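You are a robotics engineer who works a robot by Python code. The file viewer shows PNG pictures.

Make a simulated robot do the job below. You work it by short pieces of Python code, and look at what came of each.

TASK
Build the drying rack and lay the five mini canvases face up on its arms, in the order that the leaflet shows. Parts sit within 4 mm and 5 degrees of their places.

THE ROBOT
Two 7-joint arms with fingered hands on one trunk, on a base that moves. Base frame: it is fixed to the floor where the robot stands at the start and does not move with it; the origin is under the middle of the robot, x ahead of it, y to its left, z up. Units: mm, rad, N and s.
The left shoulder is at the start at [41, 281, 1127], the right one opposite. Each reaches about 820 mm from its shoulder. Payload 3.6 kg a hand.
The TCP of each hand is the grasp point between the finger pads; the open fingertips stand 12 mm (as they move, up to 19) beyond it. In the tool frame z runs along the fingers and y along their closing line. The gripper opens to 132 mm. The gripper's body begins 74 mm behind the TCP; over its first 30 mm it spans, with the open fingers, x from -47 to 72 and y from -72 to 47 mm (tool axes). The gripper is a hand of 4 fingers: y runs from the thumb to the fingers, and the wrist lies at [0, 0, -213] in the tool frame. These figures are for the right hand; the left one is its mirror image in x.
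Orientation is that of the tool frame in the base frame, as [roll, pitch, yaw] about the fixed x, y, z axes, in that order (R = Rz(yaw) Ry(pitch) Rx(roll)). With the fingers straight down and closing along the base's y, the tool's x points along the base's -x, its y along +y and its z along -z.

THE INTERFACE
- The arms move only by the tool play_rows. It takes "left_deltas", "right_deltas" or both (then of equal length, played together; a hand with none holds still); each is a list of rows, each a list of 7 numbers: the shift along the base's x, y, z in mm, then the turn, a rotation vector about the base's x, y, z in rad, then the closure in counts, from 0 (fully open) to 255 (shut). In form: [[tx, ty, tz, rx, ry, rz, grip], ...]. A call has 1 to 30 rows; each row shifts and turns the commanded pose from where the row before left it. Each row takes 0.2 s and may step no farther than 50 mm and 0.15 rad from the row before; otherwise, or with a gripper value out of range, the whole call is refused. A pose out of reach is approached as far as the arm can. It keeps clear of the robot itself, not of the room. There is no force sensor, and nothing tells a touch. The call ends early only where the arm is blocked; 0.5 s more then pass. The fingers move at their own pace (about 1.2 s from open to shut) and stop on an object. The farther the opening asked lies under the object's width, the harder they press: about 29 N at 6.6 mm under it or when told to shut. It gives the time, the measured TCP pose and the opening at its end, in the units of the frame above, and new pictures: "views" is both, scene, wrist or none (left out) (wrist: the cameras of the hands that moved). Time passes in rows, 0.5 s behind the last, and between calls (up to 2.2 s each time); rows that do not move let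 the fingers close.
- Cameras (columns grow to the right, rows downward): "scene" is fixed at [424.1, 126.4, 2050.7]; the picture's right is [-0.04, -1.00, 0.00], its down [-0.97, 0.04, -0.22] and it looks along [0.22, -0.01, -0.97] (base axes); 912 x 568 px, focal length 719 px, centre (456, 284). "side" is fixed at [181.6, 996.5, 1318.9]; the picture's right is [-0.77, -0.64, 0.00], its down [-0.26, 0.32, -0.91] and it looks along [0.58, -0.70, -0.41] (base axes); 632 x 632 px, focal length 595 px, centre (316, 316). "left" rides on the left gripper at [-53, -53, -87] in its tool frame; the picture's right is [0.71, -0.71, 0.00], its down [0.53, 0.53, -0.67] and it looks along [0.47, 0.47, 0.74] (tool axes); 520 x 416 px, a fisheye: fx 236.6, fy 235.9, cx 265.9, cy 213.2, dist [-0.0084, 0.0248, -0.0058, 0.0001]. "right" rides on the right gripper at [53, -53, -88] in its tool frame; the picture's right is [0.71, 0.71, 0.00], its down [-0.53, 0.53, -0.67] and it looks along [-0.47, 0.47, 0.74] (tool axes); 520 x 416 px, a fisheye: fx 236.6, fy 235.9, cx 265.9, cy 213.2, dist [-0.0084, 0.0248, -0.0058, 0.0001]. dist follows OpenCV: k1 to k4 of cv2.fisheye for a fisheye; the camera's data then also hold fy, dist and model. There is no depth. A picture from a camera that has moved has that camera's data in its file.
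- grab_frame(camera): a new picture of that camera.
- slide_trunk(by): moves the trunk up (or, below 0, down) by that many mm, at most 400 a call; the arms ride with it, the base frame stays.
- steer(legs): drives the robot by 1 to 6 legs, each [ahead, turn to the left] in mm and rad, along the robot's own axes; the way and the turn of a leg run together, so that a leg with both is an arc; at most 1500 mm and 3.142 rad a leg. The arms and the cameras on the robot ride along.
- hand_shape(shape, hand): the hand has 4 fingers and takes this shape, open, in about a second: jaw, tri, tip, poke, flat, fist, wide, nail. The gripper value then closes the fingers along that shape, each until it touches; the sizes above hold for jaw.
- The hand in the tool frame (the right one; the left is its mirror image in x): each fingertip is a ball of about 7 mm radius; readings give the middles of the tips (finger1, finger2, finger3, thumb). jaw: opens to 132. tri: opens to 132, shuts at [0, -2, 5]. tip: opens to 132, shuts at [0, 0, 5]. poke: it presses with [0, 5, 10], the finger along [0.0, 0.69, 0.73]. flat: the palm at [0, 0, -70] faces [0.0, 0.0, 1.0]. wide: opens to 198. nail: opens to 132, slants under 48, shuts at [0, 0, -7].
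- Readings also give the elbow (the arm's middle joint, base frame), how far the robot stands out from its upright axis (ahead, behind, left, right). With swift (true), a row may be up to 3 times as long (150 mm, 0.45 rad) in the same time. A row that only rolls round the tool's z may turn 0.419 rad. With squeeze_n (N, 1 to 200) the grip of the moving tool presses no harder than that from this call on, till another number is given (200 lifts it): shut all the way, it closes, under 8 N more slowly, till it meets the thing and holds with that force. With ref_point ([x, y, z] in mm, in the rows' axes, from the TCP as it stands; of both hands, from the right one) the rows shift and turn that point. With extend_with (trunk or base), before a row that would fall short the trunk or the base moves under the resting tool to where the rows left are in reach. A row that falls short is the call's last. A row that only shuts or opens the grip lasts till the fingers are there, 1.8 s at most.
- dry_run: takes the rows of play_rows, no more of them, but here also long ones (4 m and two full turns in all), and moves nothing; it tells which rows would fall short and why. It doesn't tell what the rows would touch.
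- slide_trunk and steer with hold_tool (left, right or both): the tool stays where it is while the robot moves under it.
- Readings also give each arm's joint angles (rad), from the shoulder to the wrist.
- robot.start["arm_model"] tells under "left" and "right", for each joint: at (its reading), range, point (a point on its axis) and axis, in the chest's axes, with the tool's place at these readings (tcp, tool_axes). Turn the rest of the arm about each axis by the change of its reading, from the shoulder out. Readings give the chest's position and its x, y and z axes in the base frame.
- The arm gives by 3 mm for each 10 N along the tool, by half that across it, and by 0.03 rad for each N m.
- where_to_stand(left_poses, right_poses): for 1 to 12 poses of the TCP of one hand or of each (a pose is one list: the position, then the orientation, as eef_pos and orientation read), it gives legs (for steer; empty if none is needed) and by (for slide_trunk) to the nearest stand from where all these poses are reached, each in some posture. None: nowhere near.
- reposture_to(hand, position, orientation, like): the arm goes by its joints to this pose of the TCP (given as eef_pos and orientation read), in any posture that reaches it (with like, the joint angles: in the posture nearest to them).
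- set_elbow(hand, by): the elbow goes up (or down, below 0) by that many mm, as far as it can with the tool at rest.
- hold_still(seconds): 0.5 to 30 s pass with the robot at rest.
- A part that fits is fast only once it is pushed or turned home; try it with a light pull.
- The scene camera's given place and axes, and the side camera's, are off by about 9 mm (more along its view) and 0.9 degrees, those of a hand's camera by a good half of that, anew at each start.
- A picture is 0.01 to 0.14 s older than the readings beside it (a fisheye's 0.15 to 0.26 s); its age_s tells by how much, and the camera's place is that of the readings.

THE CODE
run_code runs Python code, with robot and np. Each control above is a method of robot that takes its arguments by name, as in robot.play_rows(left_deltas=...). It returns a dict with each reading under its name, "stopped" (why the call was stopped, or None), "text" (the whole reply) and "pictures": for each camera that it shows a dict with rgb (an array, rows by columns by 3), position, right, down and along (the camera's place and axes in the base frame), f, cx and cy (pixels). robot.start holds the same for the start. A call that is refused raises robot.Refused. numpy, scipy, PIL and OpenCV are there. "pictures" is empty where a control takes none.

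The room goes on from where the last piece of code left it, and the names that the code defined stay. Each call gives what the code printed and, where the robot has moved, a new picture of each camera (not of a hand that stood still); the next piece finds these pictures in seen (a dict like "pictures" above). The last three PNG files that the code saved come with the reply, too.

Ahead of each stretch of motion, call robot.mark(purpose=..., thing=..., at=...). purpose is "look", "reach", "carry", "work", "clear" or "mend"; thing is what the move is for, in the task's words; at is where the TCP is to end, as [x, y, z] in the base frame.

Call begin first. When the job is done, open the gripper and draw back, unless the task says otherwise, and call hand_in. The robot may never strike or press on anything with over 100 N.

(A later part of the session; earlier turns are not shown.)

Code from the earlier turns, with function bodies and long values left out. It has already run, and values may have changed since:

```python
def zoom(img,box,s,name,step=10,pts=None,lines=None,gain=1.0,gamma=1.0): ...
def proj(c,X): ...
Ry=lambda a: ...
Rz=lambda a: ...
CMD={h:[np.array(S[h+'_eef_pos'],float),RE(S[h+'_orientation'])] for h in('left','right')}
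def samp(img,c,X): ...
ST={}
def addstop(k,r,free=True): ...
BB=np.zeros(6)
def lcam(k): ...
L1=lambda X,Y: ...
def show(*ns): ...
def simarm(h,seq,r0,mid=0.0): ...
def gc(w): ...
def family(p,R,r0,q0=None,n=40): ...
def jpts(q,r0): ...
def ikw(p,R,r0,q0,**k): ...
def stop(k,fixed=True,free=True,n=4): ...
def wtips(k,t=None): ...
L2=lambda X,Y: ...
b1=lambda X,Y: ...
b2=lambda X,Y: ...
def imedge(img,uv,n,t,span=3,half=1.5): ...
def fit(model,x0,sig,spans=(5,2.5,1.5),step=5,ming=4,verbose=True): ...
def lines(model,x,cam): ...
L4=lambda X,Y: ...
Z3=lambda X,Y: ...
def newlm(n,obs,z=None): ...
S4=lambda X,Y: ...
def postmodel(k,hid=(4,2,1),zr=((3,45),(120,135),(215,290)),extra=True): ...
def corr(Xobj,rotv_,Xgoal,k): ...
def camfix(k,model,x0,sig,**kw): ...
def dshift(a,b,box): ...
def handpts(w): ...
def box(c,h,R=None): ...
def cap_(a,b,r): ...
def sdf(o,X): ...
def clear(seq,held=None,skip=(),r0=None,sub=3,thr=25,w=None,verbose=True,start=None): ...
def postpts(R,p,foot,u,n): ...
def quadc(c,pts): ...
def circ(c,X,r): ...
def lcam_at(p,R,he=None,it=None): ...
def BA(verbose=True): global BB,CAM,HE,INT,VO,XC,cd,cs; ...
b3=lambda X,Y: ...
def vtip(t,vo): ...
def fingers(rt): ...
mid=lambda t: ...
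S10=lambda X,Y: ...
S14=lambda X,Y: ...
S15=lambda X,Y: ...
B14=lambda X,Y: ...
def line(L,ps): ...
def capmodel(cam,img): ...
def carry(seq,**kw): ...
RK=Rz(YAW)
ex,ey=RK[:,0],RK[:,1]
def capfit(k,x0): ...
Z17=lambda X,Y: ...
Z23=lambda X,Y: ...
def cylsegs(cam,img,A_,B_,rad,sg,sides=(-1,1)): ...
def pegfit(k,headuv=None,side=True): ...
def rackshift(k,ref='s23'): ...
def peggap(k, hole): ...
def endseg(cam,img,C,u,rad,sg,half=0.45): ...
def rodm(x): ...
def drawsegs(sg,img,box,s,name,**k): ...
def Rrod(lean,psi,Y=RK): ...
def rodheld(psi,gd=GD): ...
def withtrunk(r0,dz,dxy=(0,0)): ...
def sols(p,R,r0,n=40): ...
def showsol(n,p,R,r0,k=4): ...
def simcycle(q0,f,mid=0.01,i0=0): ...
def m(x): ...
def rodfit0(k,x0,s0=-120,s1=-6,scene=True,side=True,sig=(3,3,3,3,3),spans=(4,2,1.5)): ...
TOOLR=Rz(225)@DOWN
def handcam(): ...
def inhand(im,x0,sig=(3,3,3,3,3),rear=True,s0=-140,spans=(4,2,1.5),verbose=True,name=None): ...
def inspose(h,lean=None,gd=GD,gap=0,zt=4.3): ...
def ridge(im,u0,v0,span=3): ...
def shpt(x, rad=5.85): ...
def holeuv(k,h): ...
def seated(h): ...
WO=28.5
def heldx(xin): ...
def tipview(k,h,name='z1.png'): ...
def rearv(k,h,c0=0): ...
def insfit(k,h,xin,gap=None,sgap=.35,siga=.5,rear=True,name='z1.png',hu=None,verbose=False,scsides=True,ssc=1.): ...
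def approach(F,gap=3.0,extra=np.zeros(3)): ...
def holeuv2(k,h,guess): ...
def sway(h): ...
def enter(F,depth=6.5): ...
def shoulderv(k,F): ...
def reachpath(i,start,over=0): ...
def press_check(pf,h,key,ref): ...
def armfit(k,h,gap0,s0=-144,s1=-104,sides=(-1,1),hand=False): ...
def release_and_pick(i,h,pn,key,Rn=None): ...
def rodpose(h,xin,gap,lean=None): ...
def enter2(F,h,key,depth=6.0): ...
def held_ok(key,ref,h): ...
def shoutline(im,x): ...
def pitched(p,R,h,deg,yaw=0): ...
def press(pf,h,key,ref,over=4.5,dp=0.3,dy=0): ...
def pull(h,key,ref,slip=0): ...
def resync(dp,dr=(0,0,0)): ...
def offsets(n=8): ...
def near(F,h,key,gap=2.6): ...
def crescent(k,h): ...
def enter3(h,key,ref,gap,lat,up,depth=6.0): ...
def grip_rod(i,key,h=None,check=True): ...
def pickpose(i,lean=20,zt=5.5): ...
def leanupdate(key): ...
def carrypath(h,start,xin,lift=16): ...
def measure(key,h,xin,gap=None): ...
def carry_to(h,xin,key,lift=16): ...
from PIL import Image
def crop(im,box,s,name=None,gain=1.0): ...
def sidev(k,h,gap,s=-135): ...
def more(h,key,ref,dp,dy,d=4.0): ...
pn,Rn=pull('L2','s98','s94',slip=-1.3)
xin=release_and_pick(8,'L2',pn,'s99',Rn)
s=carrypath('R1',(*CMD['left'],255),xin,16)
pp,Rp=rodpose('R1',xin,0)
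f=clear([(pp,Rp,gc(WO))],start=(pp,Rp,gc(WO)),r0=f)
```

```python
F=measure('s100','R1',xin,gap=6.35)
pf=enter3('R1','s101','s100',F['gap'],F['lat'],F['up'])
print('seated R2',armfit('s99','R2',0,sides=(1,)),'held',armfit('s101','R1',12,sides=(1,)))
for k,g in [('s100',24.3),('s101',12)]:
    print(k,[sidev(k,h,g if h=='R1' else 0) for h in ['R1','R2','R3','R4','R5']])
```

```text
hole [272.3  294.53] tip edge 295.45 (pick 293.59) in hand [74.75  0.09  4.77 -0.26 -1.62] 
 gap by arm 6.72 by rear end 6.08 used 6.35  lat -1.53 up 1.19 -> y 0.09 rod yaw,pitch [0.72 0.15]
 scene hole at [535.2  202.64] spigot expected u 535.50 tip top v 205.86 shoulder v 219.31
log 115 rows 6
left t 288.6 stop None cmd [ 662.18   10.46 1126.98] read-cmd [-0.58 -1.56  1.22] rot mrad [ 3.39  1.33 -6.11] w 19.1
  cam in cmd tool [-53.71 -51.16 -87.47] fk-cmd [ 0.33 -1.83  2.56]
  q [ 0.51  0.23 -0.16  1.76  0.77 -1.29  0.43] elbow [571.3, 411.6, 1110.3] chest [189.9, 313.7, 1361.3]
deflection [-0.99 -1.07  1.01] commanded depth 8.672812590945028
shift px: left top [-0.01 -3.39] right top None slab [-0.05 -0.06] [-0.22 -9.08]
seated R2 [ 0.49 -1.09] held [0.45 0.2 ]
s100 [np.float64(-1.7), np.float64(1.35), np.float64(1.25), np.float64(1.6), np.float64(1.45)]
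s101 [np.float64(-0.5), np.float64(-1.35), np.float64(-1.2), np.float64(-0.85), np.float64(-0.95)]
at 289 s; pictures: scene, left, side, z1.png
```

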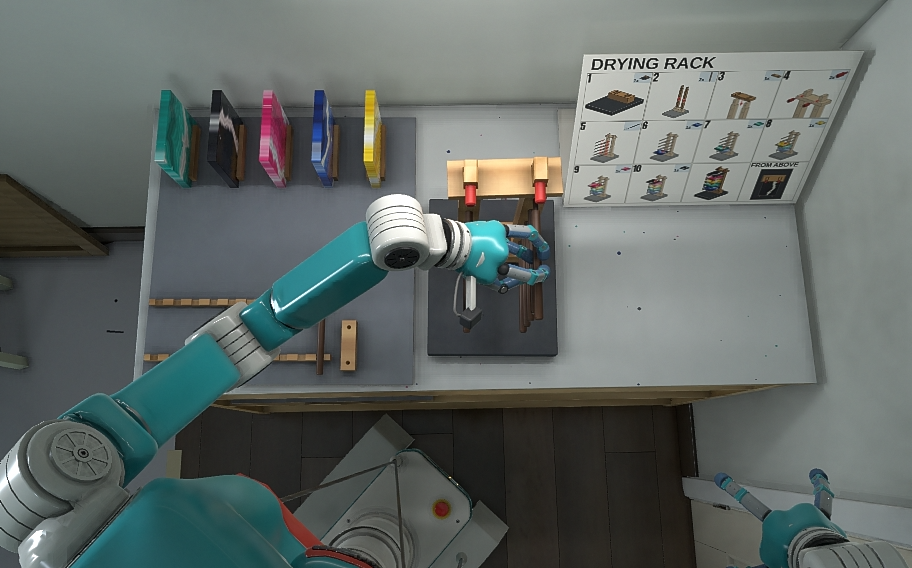

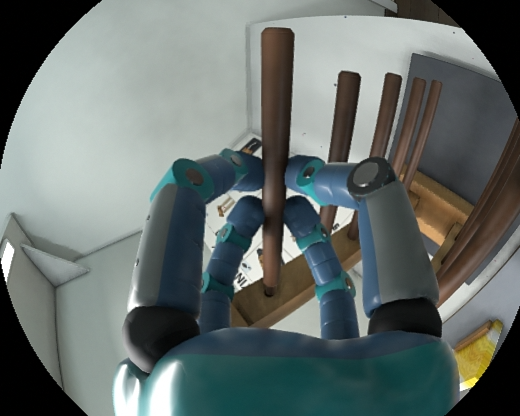

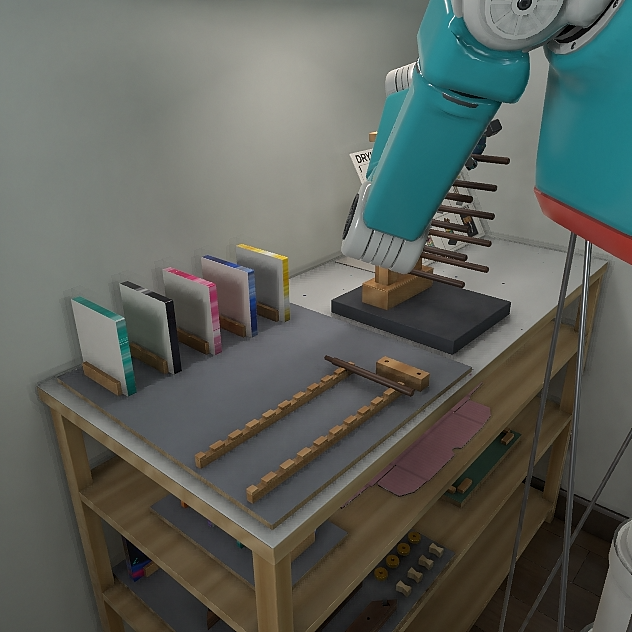

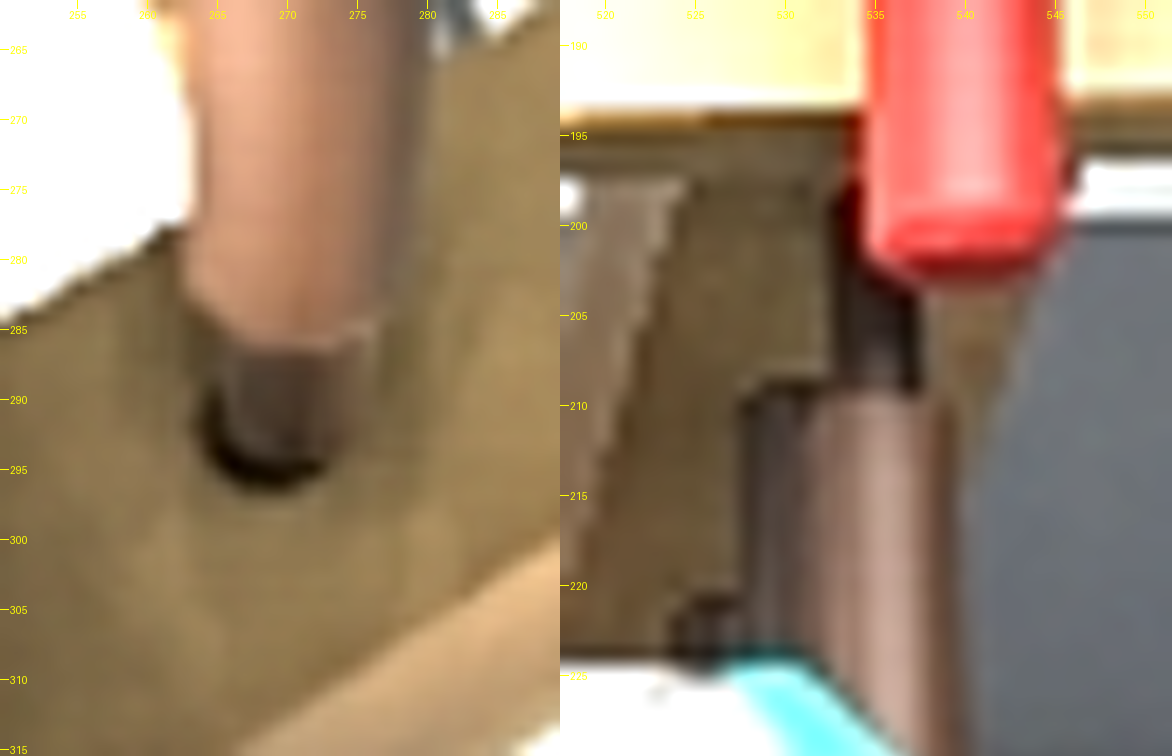

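```python
im=ST['s101']['img'];hc=handcam()
x=inhand(im,F['x'],sig=(1,.6,.4,.6,.6),verbose=False);print(x)
u=Rz(x[3])@Ry(x[4])@np.array([1.,0,0]);tip=np.array([0,x[1],-x[2]])+u*(x[0]+18)
def ring(C,r,n=40): 
    return [tuple(proj(hc,C+r*np.array([0,np.cos(t),np.sin(t)]))) for t in np.linspace(0,2*np.pi,n)]
ims=[]
for k,xx,g,la,up in [('s100',F['x'],6.35,F['lat'],F['up']),('s101',x,0,1.0,-1.4)]:
    u=Rz(xx[3])@Ry(xx[4])@np.array([1.,0,0]);tip=np.array([0,xx[1],-xx[2]])+u*(xx[0]+18)
    ims.append(np.array(zoom(ST[k]['img'],(258,278,284,304),22,None,step=5,gain=1.8,lines=[ring(tip,3.2),ring(tip+np.array([g,-la,-up]),4.1)])))
Image.fromarray(np.hstack(ims)).save('z1.png')
```

```text
[74.8   0.06  2.92 -0.45 -1.14]
at 289 s; pictures: z1.png
```

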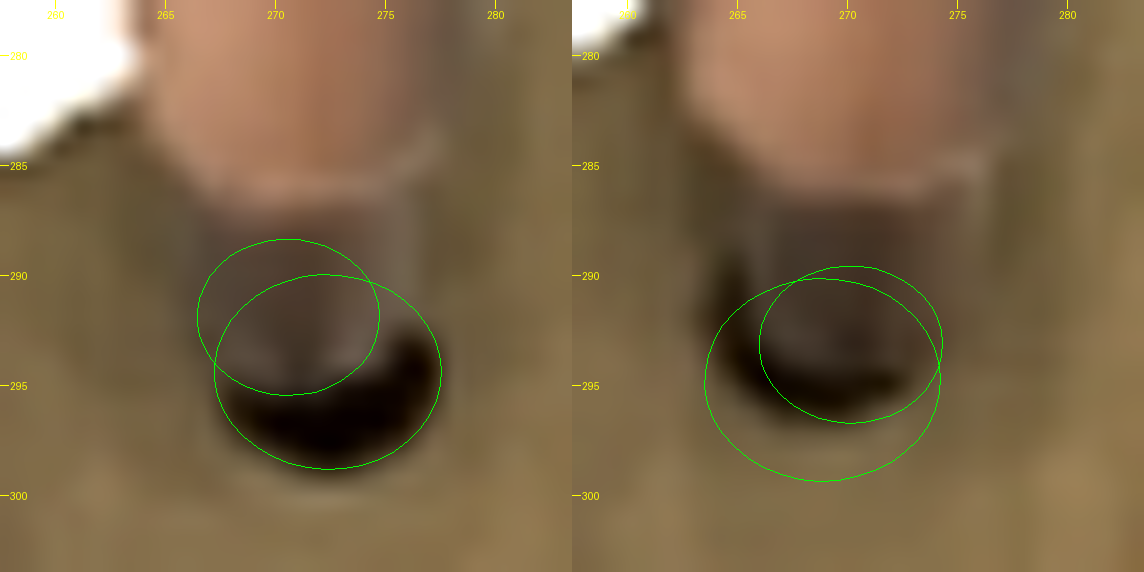

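```python
R1=CMD['left'][1].copy();Rh=R1@TOOLR.T
robot.mark(purpose='mend',thing='arm (dark rod)',at=list(map(float,pf)))
pf2=pf-0.85*Rh[:,1]+1.3*Rh[:,2]
carry([(pf+4*ex,R1,255),(pf-0.5*ex,R1,255),(pf2-1.0*ex,R1,255),(pf2-1.0*ex,R1,255),(pf2-1.0*ex,R1,255)])
c,im=stop('s102',free=False,n=12)
print('deflection',(ST['s102']['pr']-ST['s102']['pc']-BB[:3])@RK);rackshift('s102','s100');tipview('s102','R1')
zoom(im,(258,278,284,304),22,'z2.png',step=5,gain=1.8)
```

```text
log 116 rows 5
left t 289.7 stop None cmd [ 652.57   11.41 1128.42] read-cmd [ 1.13 -0.91 -0.22] rot mrad [ 2.7   4.36 -3.71] w 19.0
  cam in cmd tool [-52.29 -50.49 -87.86] fk-cmd [ 1.82 -1.49  2.03]
  q [ 0.49  0.2  -0.16  1.79  0.74 -1.31  0.43] elbow [560.2, 412.7, 1106.2] chest [190.6, 313.6, 1361.8]
deflection [ 0.69 -0.35 -0.43]
shift px: left top [-0.    0.73] right top [-0.14 -1.83] slab [ 0.   -0.05] [-0.2  -2.71]
at 290 s; pictures: scene, left, side, z1.png, z2.png
```

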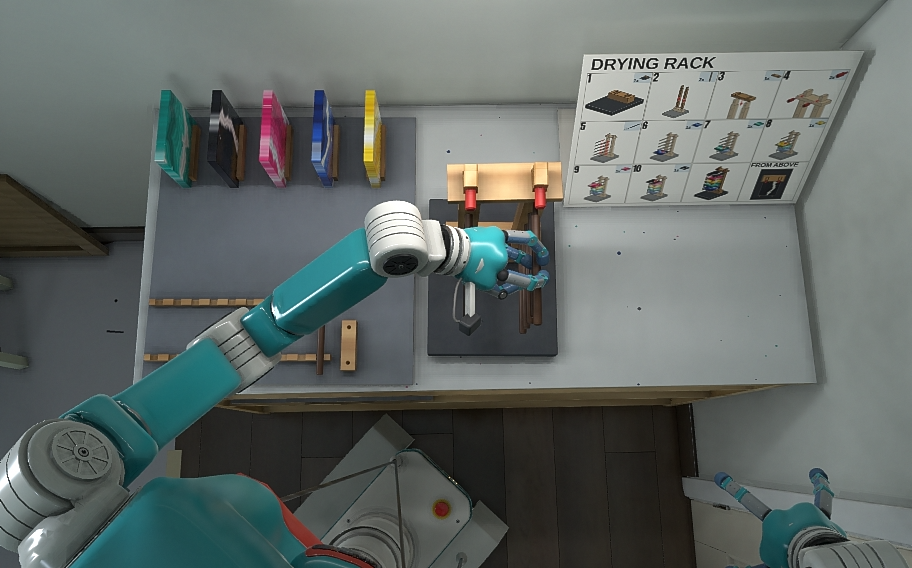

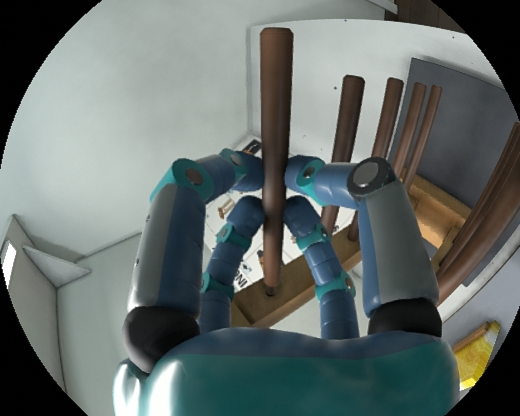

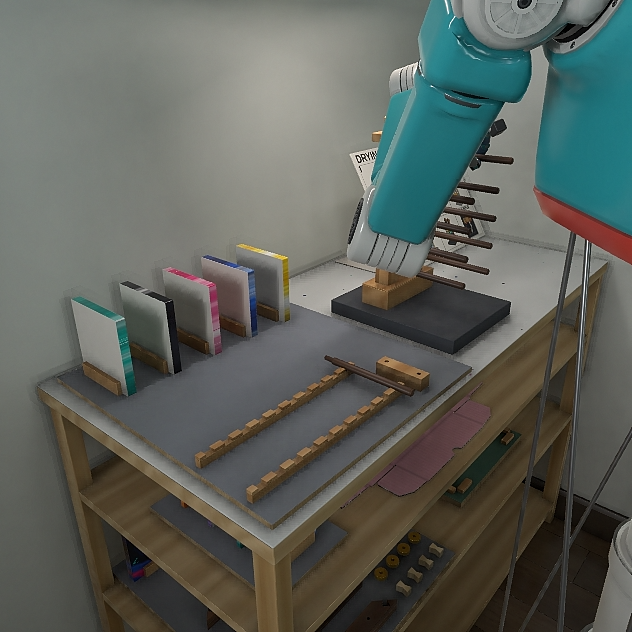

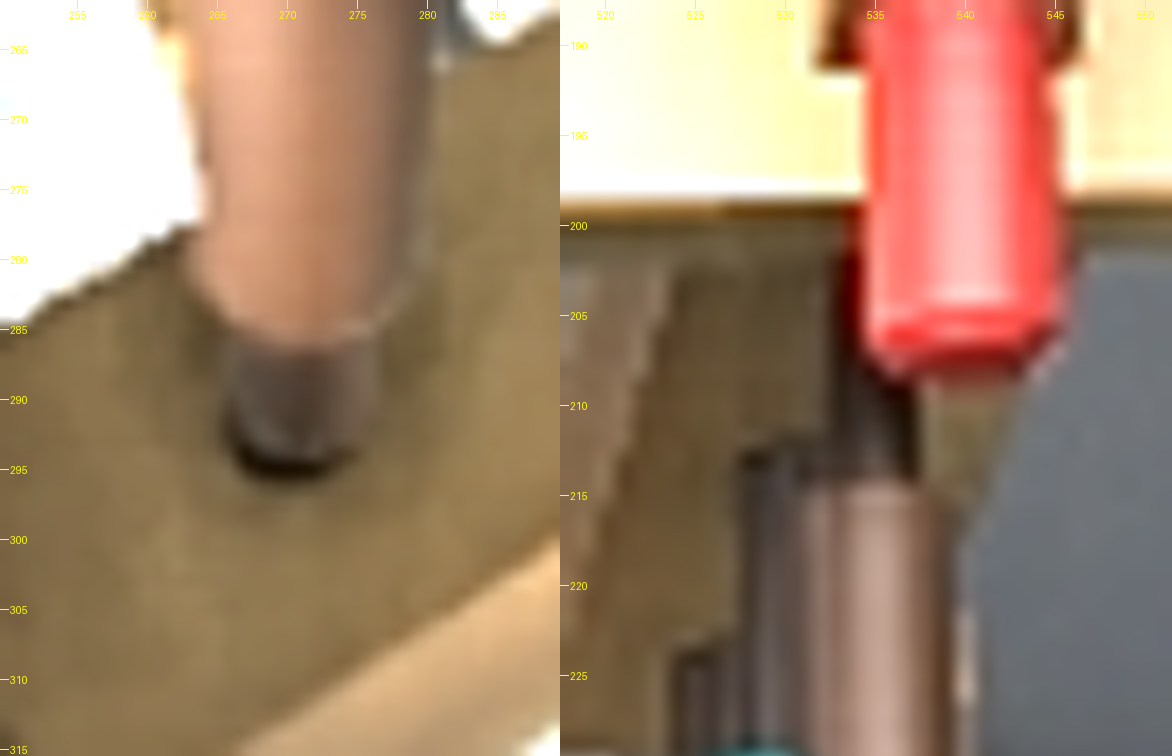

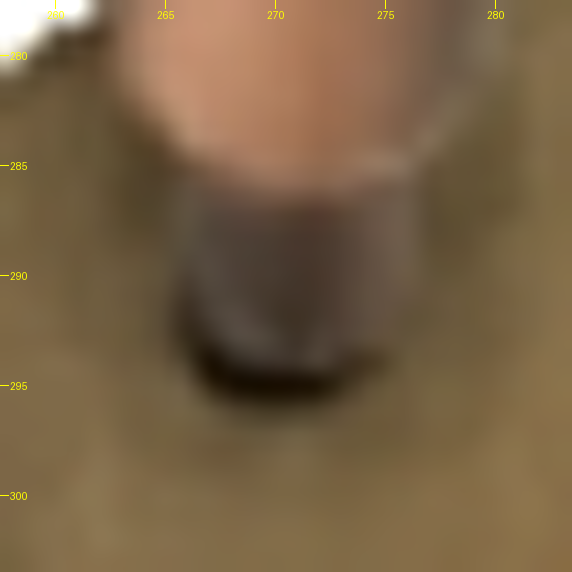

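```python
pf3=pf2-0.4*Rh[:,1]+0.8*Rh[:,2]
robot.mark(purpose='work',thing='arm (dark rod)',at=list(map(float,pf3+18*ex)))
carry([(pf3+s*ex,R1,255) for s in (-2.0,-1.0,1.5,4.5,7.5,7.5)])
c,im=stop('s103',free=False,n=12)
print('deflection',(ST['s103']['pr']-ST['s103']['pc']-BB[:3])@RK);rackshift('s103','s100');tipview('s103','R1')
print('seated R2',armfit('s99','R2',0,sides=(1,)),'held',armfit('s103','R1',11,sides=(1,)))
print([sidev('s103',h,13 if h=='R1' else 0) for h in ['R1','R2','R3','R4','R5']])
```

```text
log 117 rows 6
left t 291.0 stop None cmd [ 661.1    11.51 1129.21] read-cmd [ 0.   -1.01 -0.11] rot mrad [ 2.7   4.36 -5.71] w 19.2
  cam in cmd tool [-52.96 -52.15 -88.13] fk-cmd [1.64 0.14 2.78]
  q [ 0.5   0.21 -0.15  1.77  0.76 -1.31  0.42] elbow [563.2, 412.3, 1107.2] chest [190.6, 315.2, 1361.5]
deflection [-0.44 -0.49 -0.31]
shift px: left top [-0.14 -3.32] right top None slab [-0.03 -0.08] [-0.47 -8.61]
seated R2 [ 0.49 -1.09] held [-0.4   1.03]
[np.float64(-1.45), np.float64(-1.25), np.float64(-1.15), np.float64(-0.8), np.float64(-0.9)]
at 291 s; pictures: scene, left, side, z1.png
```

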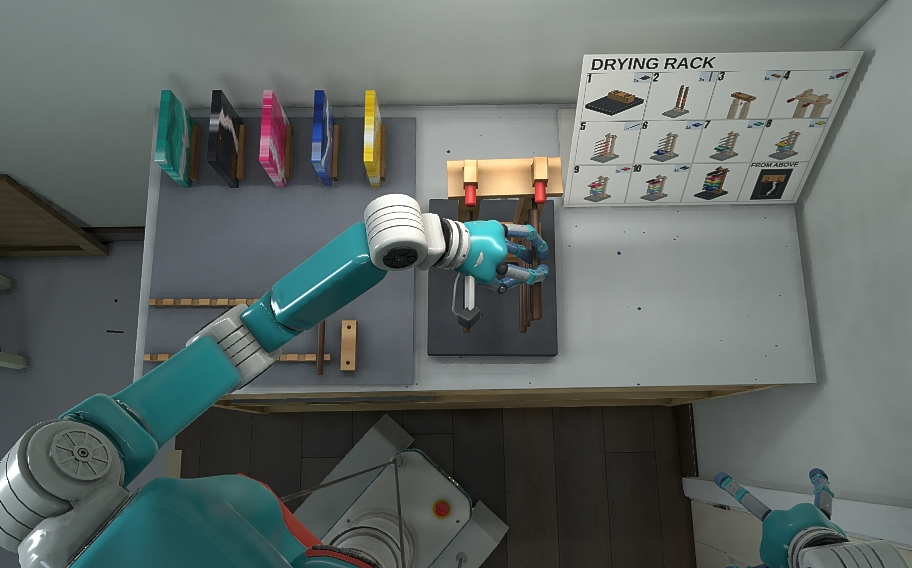

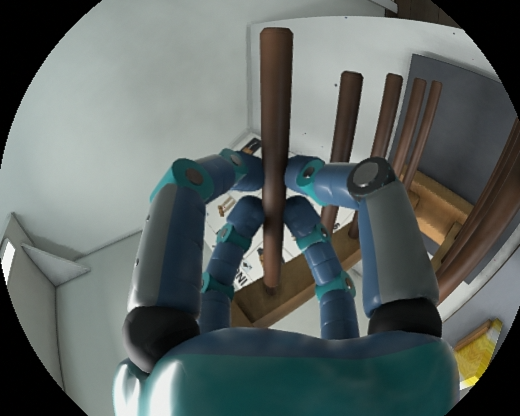

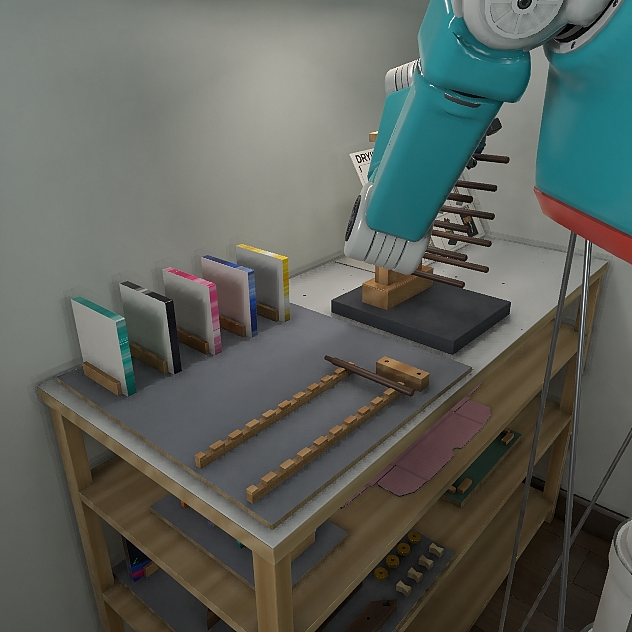

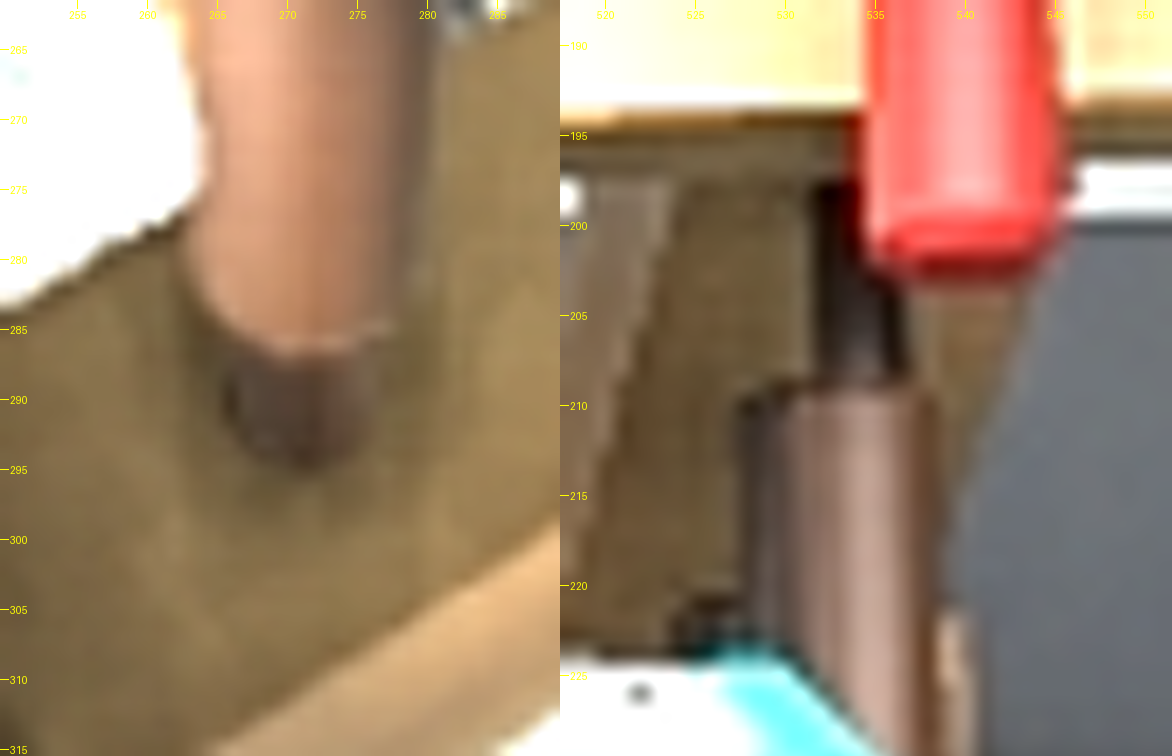

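```python
ims=[np.array(zoom(ST[k]['img'],(261,280,281,300),14,None,step=5,gain=2.2)) for k in ['s100','s101','s102','s103']]
ims2=[np.array(zoom(ST[k]['sc'],(525,192,545,212+8),14,None,step=5,gain=2.2)) for k in ['s100','s101','s102','s103']]
Image.fromarray(np.vstack([np.hstack(ims),np.hstack(ims2)])).save('z1.png')
```

```text
at 291 s; pictures: z1.png
```

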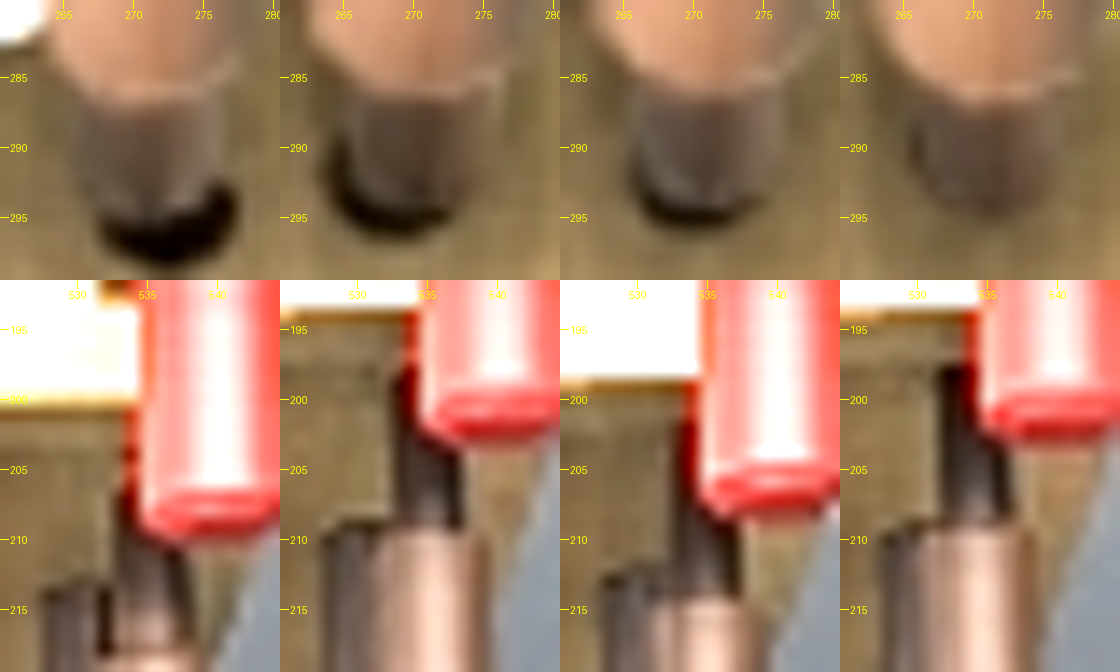

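```python
pf4=pf3-0.3*Rh[:,1]-1.0*Rh[:,2]
robot.mark(purpose='mend',thing='arm (dark rod)',at=list(map(float,pf4+10*ex)))
carry([((pf3+pf4)/2+4.5*ex,R1,255)]+[(pf4+s*ex,R1,255) for s in (3.5,5.5,8.5,11.0,11.0)])
c,im=stop('s104',free=False,n=12)
print('deflection',(ST['s104']['pr']-ST['s104']['pc']-BB[:3])@RK);rackshift('s104','s100');tipview('s104','R1')
print('seated R2',armfit('s99','R2',0,sides=(1,)),'held',armfit('s104','R1',8,sides=(1,)))
print([sidev('s104',h,13 if h=='R1' else 0) for h in ['R1','R2','R3','R4','R5']])
```

```text
log 118 rows 6
left t 292.5 stop None cmd [ 664.54   10.39 1128.88] read-cmd [ 0.46 -0.79  1.12] rot mrad [ 2.7   4.36 -3.71] w 19.1
  cam in cmd tool [-51.99 -49.82 -86.88] fk-cmd [ 1.54 -0.46  2.84]
  q [ 0.51  0.22 -0.15  1.75  0.76 -1.3   0.41] elbow [565.9, 410.2, 1110.7] chest [190.9, 315.2, 1361.4]
deflection [ 0.01 -0.25  0.91]
shift px: left top [ 0.08 -2.76] right top [-0.03 -5.94] slab [-0.01 -0.13] [ -0.33 -11.81]
seated R2 [ 0.49 -1.09] held [-0.01  1.2 ]
[np.float64(-1.85), np.float64(-1.0), np.float64(-0.9), np.float64(-0.65), np.float64(-0.65)]
at 293 s; pictures: scene, left, side, z1.png
```

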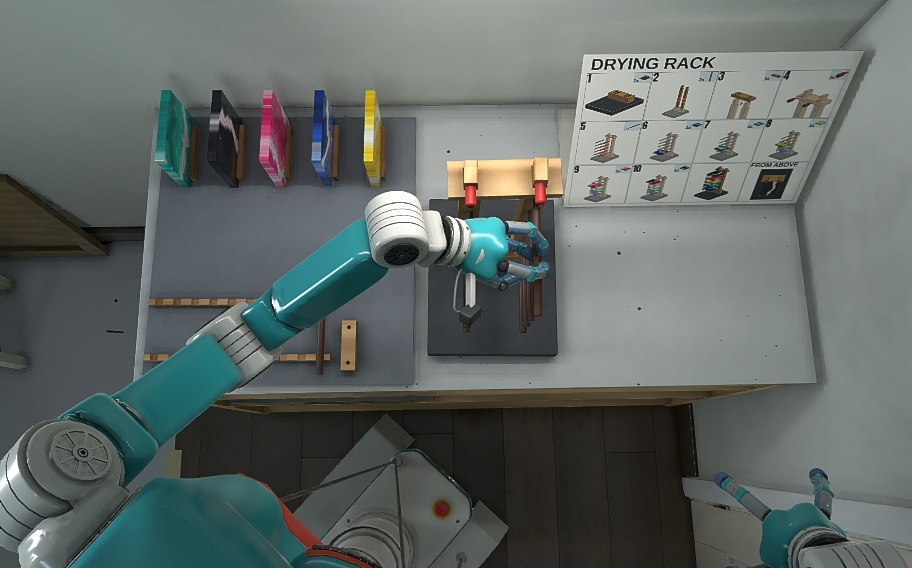

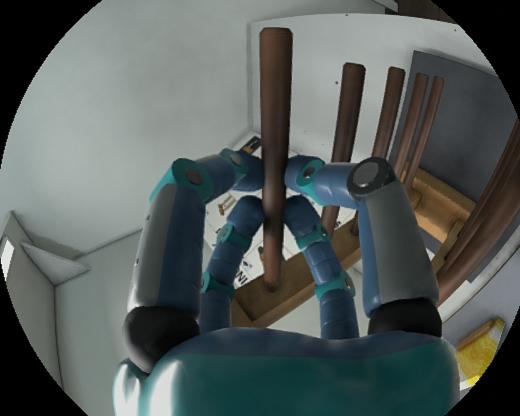

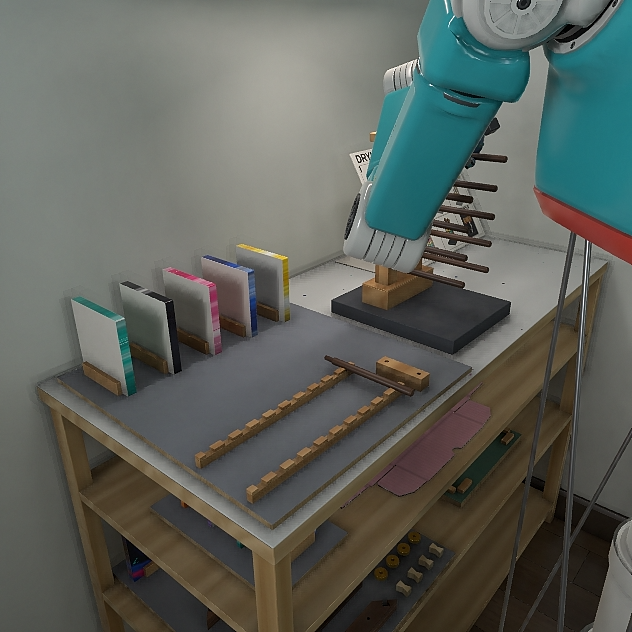

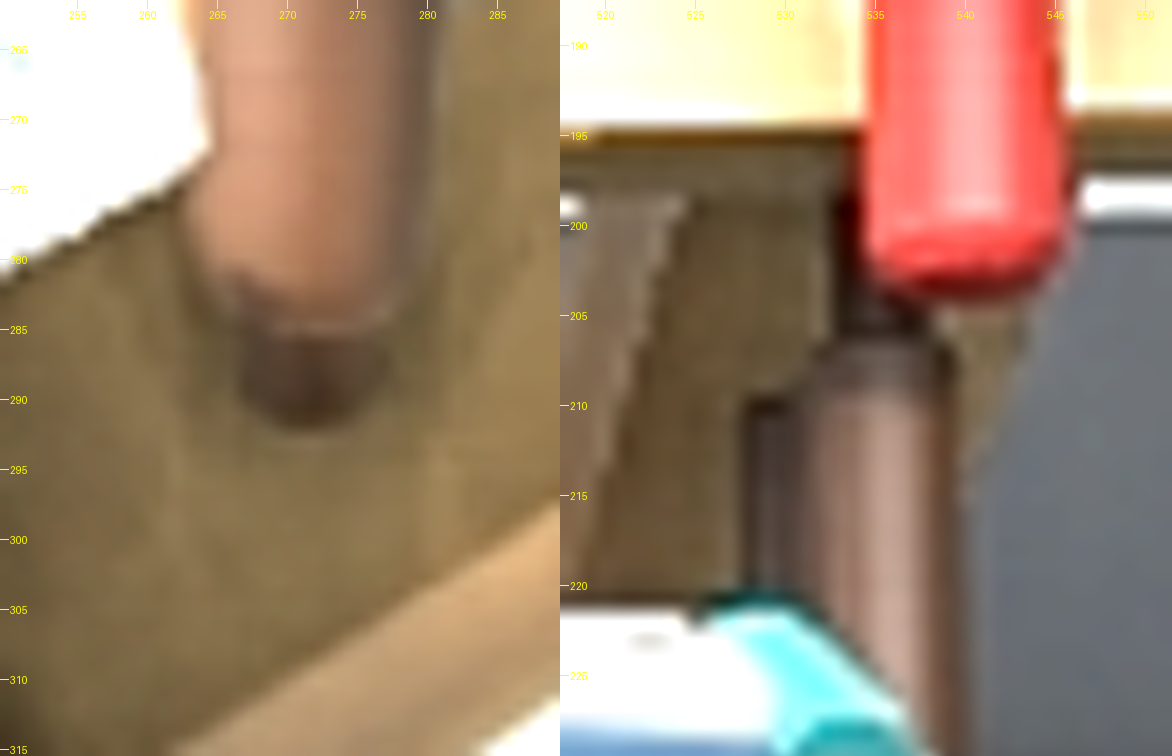

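```python
pf=pf4
slip=press(pf,'R1','s105','s100',over=10.0,dp=0.1,dy=0.5)
print(armfit('s105','R1',2,sides=(1,)),[sidev('s105',h,0) for h in ['R1','R2','R3','R4','R5']])
```

```text
log 119 rows 7
left t 294.4 stop None cmd [ 685.3     9.05 1128.99] read-cmd [-4.6  -1.65  1.11] rot mrad [ 4.03  3.39 -9.63] w 18.8
  cam in cmd tool [-54.23 -53.67 -86.54] fk-cmd [-4.29 -1.17  1.4 ]
  q [ 0.54  0.23 -0.13  1.69  0.8  -1.29  0.38] elbow [575.2, 404.0, 1115.4] chest [188.3, 315.3, 1360.3]
deflection [-5.01 -1.31  0.9 ]
shift px: left top [ 0.22 -3.87] right top None slab [-0.07 -0.15] [1.35 5.6 ]
axial slip -1.19
[0.9  1.17] [np.float64(-1.8), np.float64(-1.55), np.float64(-1.4), np.float64(-1.1), np.float64(-1.15)]
at 294 s; pictures: scene, left, side, z1.png
```

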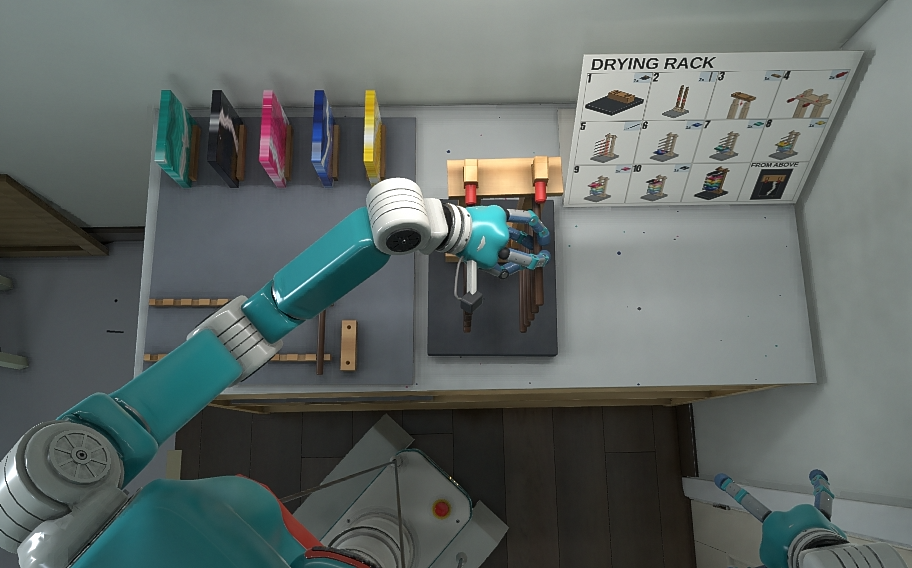

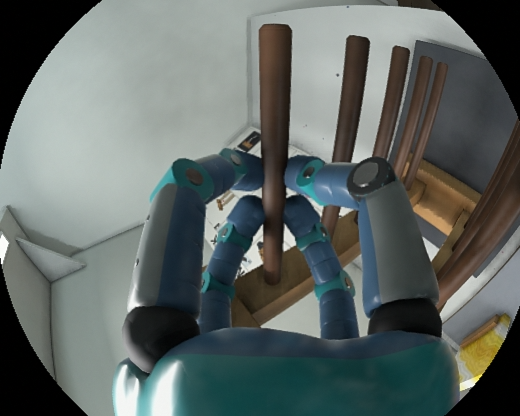

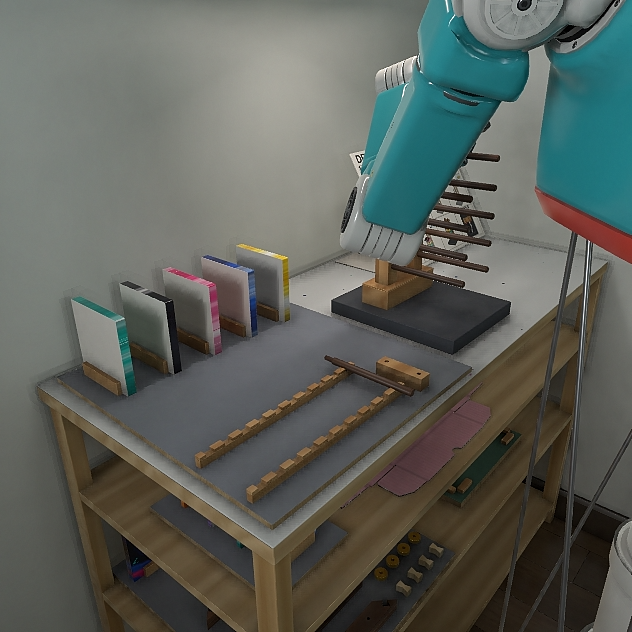

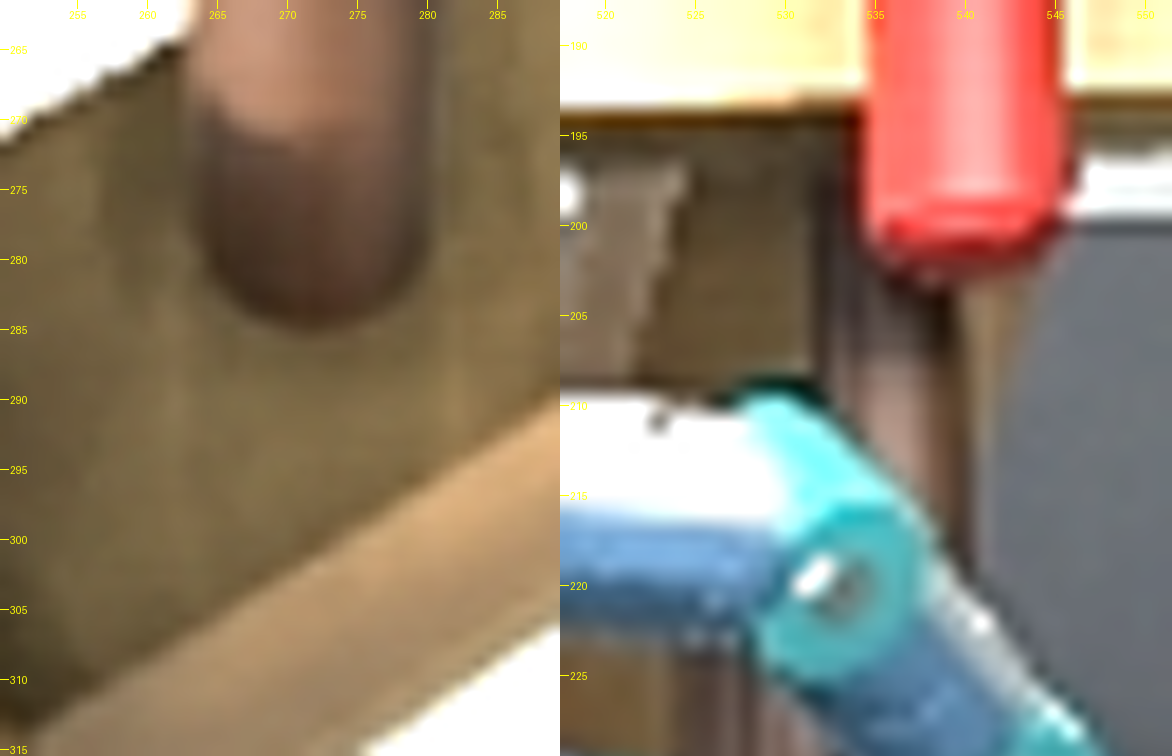

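```python
pn,Rn=pull('R1','s106','s100',slip=-0.7)
print(held_ok('s106','s100','R1'))
seated('R1')
s=reachpath(9,(pn,Rn,gc(WO)))
f=clear(s,start=(pn,Rn,gc(WO)),skip=('rod9','railF','railN','table','armR1'))
for q in s: print(q[0].round(1),end=' ')
```

```text
log 120 rows 6
left t 296.1 stop None cmd [ 667.26    9.62 1127.39] read-cmd [3.34 0.38 0.71] rot mrad [ 6.3  -0.91 -1.88] w 18.8
  cam in cmd tool [-52.48 -49.61 -87.5 ] fk-cmd [2.95 0.32 0.13]
  q [ 0.51  0.22 -0.15  1.75  0.75 -1.29  0.41] elbow [567.7, 411.2, 1112.4] chest [190.8, 315.4, 1359.7]
deflection [2.84 1.03 0.51]
shift px: left top [0.16 0.32] right top [0.22 1.46] slab [ 0.03 -0.2 ] [ 0.56 -0.14]
post top forward px [0.22 1.46] pull deflection 2.8
True
rows 15 {('hand', 'pegL'): (16.9, 0), ('hand', 'pegR'): (12.7, 0), ('hand', 'holder'): (12.6, 14)} 
 margins [0.91 0.65 2.23 0.28 1.88 0.48 2.43] ikerr 0.0 qend [-0.22  0.69 -0.33  1.9   0.72 -1.12  0.3 ] elbow [ 503.  671. 1115.]
[ 671.3   18.4 1134.2] [ 668.9   37.1 1146.6] [ 665.9   76.3 1152. ] [ 663.   120.5 1151.4] [ 659.3  162.7 1139.7] [ 654.7  197.3 1112.9] [ 649.8  223.6 1077.7] [ 645.   249.4 1042.1] [ 640.2  275.1 1006.4] [635.3 300.9 970.7] [630.5 326.6 935.1] [627.1 346.9 899.7] [626.7 351.7 870. ] [626.5 347.5 857.9] [626.4 345.4 852. ]
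at 296 s; pictures: scene, left, side, z1.png
```

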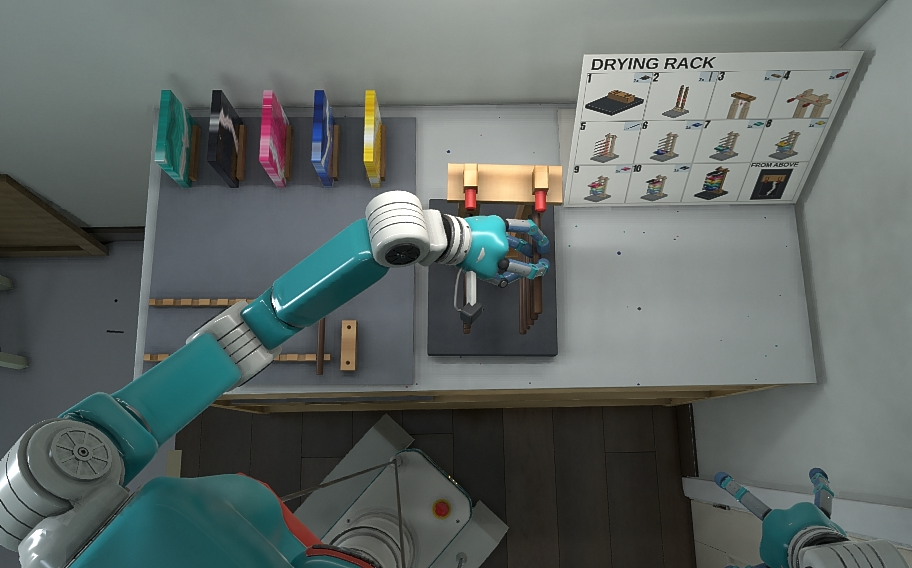

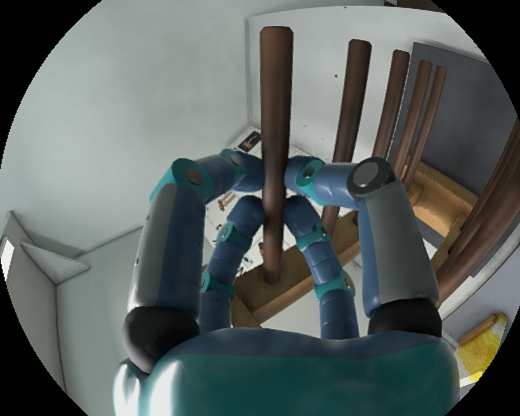

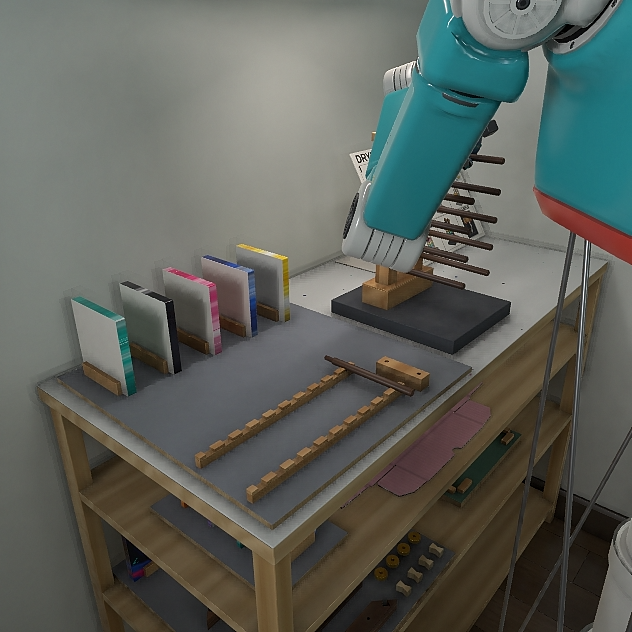

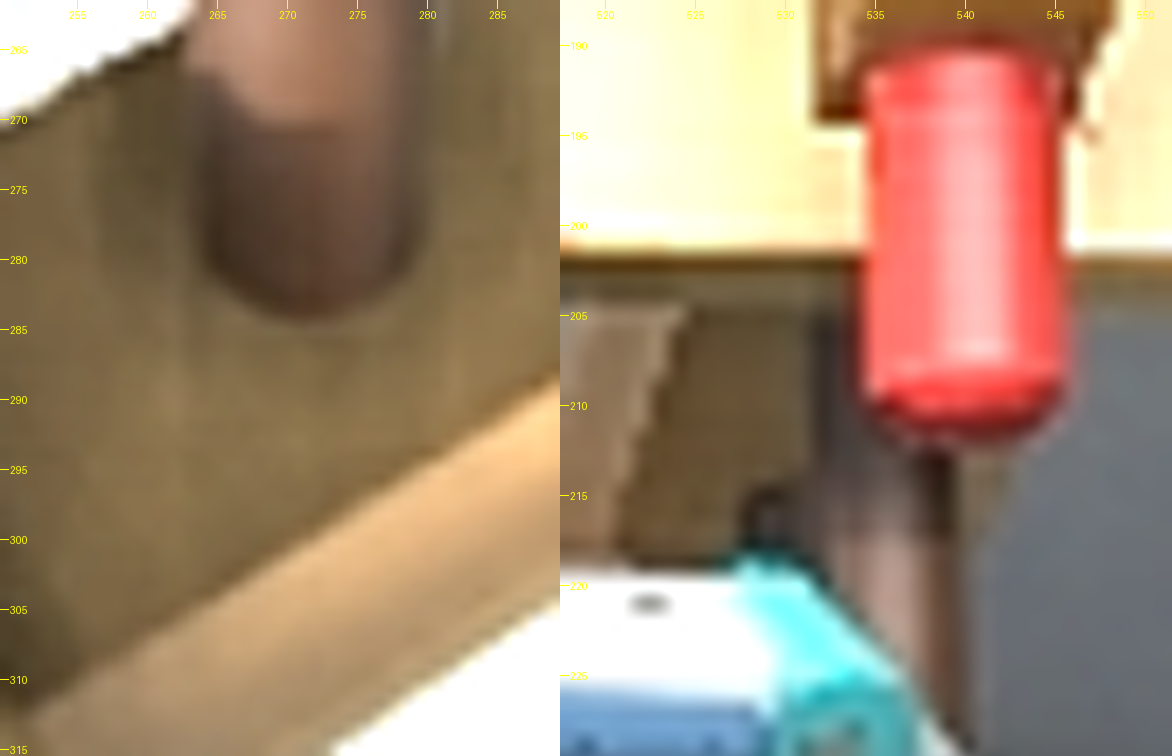

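```python
xin=release_and_pick(9,'R1',pn,'s107',Rn);leanupdate('s107')
s=carrypath('L1',(*CMD['left'],255),xin,16)
f=clear(s,held=heldx(xin),w=18,skip=('railF','railN','table'))
```

```text
rows 15 {('hand', 'pegL'): (16.9, 0), ('hand', 'pegR'): (12.7, 0), ('hand', 'holder'): (12.6, 14)} 
 margins [0.91 0.65 2.23 0.28 1.88 0.48 2.43] ikerr 0.0 qend [-0.22  0.69 -0.33  1.9   0.72 -1.12  0.3 ] elbow [ 503.  671. 1115.]
log 121 rows 2
left t 297.6 stop None cmd [ 672.44    9.42 1127.95] read-cmd [ 2.56 -1.42  0.75] rot mrad [-1.03  1.96 -3.73] w 27.5
  q [ 0.52  0.22 -0.14  1.73  0.76 -1.29  0.4 ] elbow [566.6, 410.5, 1109.5] chest [190.4, 315.4, 1359.8]
log 122 rows 17
left t 301.2 stop None cmd [626.44 345.35 851.96] read-cmd [ 1.06 -1.55  1.04] rot mrad [ 2.06  5.45 -4.32] w 26.9
  cam in cmd tool [-52.69 -50.69 -87.53] fk-cmd [ 1.16 -1.76  2.71]
  q [-0.25  0.5  -0.16  1.89  0.66 -1.26  0.12] elbow [461.3, 646.3, 1092.4] chest [189.3, 315.3, 1361.7]
before closing [74.07  1.43  5.86  0.06 -0.24]
log 123 rows 2
left t 303.1 stop None cmd [626.44 345.35 851.96] read-cmd [ 2.46 -2.45  2.14] rot mrad [ 2.06  5.45 -4.32] w 16.6
  cam in cmd tool [-51.07 -48.36 -89.16] fk-cmd [ 2.58 -1.61  3.4 ]
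  q [-0.25  0.5  -0.16  1.89  0.66 -1.26  0.12] elbow [460.6, 645.4, 1089.5] chest [189.4, 315.2, 1361.7]
in hand [74.05  0.4   4.34 -0.02 -0.49]
shift px: left top [0.1  2.61] right top [0.21 2.84] slab [-0.32 -0.31] [-0.63  3.99]
L [0.1  2.61] R [0.21 2.84] 
rows 14 {('hand', 'holder'): (15.8, 0), ('held', 'postL'): (10.3, 11), ('held', 'cap'): (23.5, 13)} 
 margins [0.89 0.87 2.36 0.25 1.85 0.68 2.45] ikerr 0.0 qend [ 0.31  0.5  -0.21  2.05  0.92 -1.23  0.55] elbow [ 586.  516. 1110.]
at 303 s; pictures: scene, left, side
```

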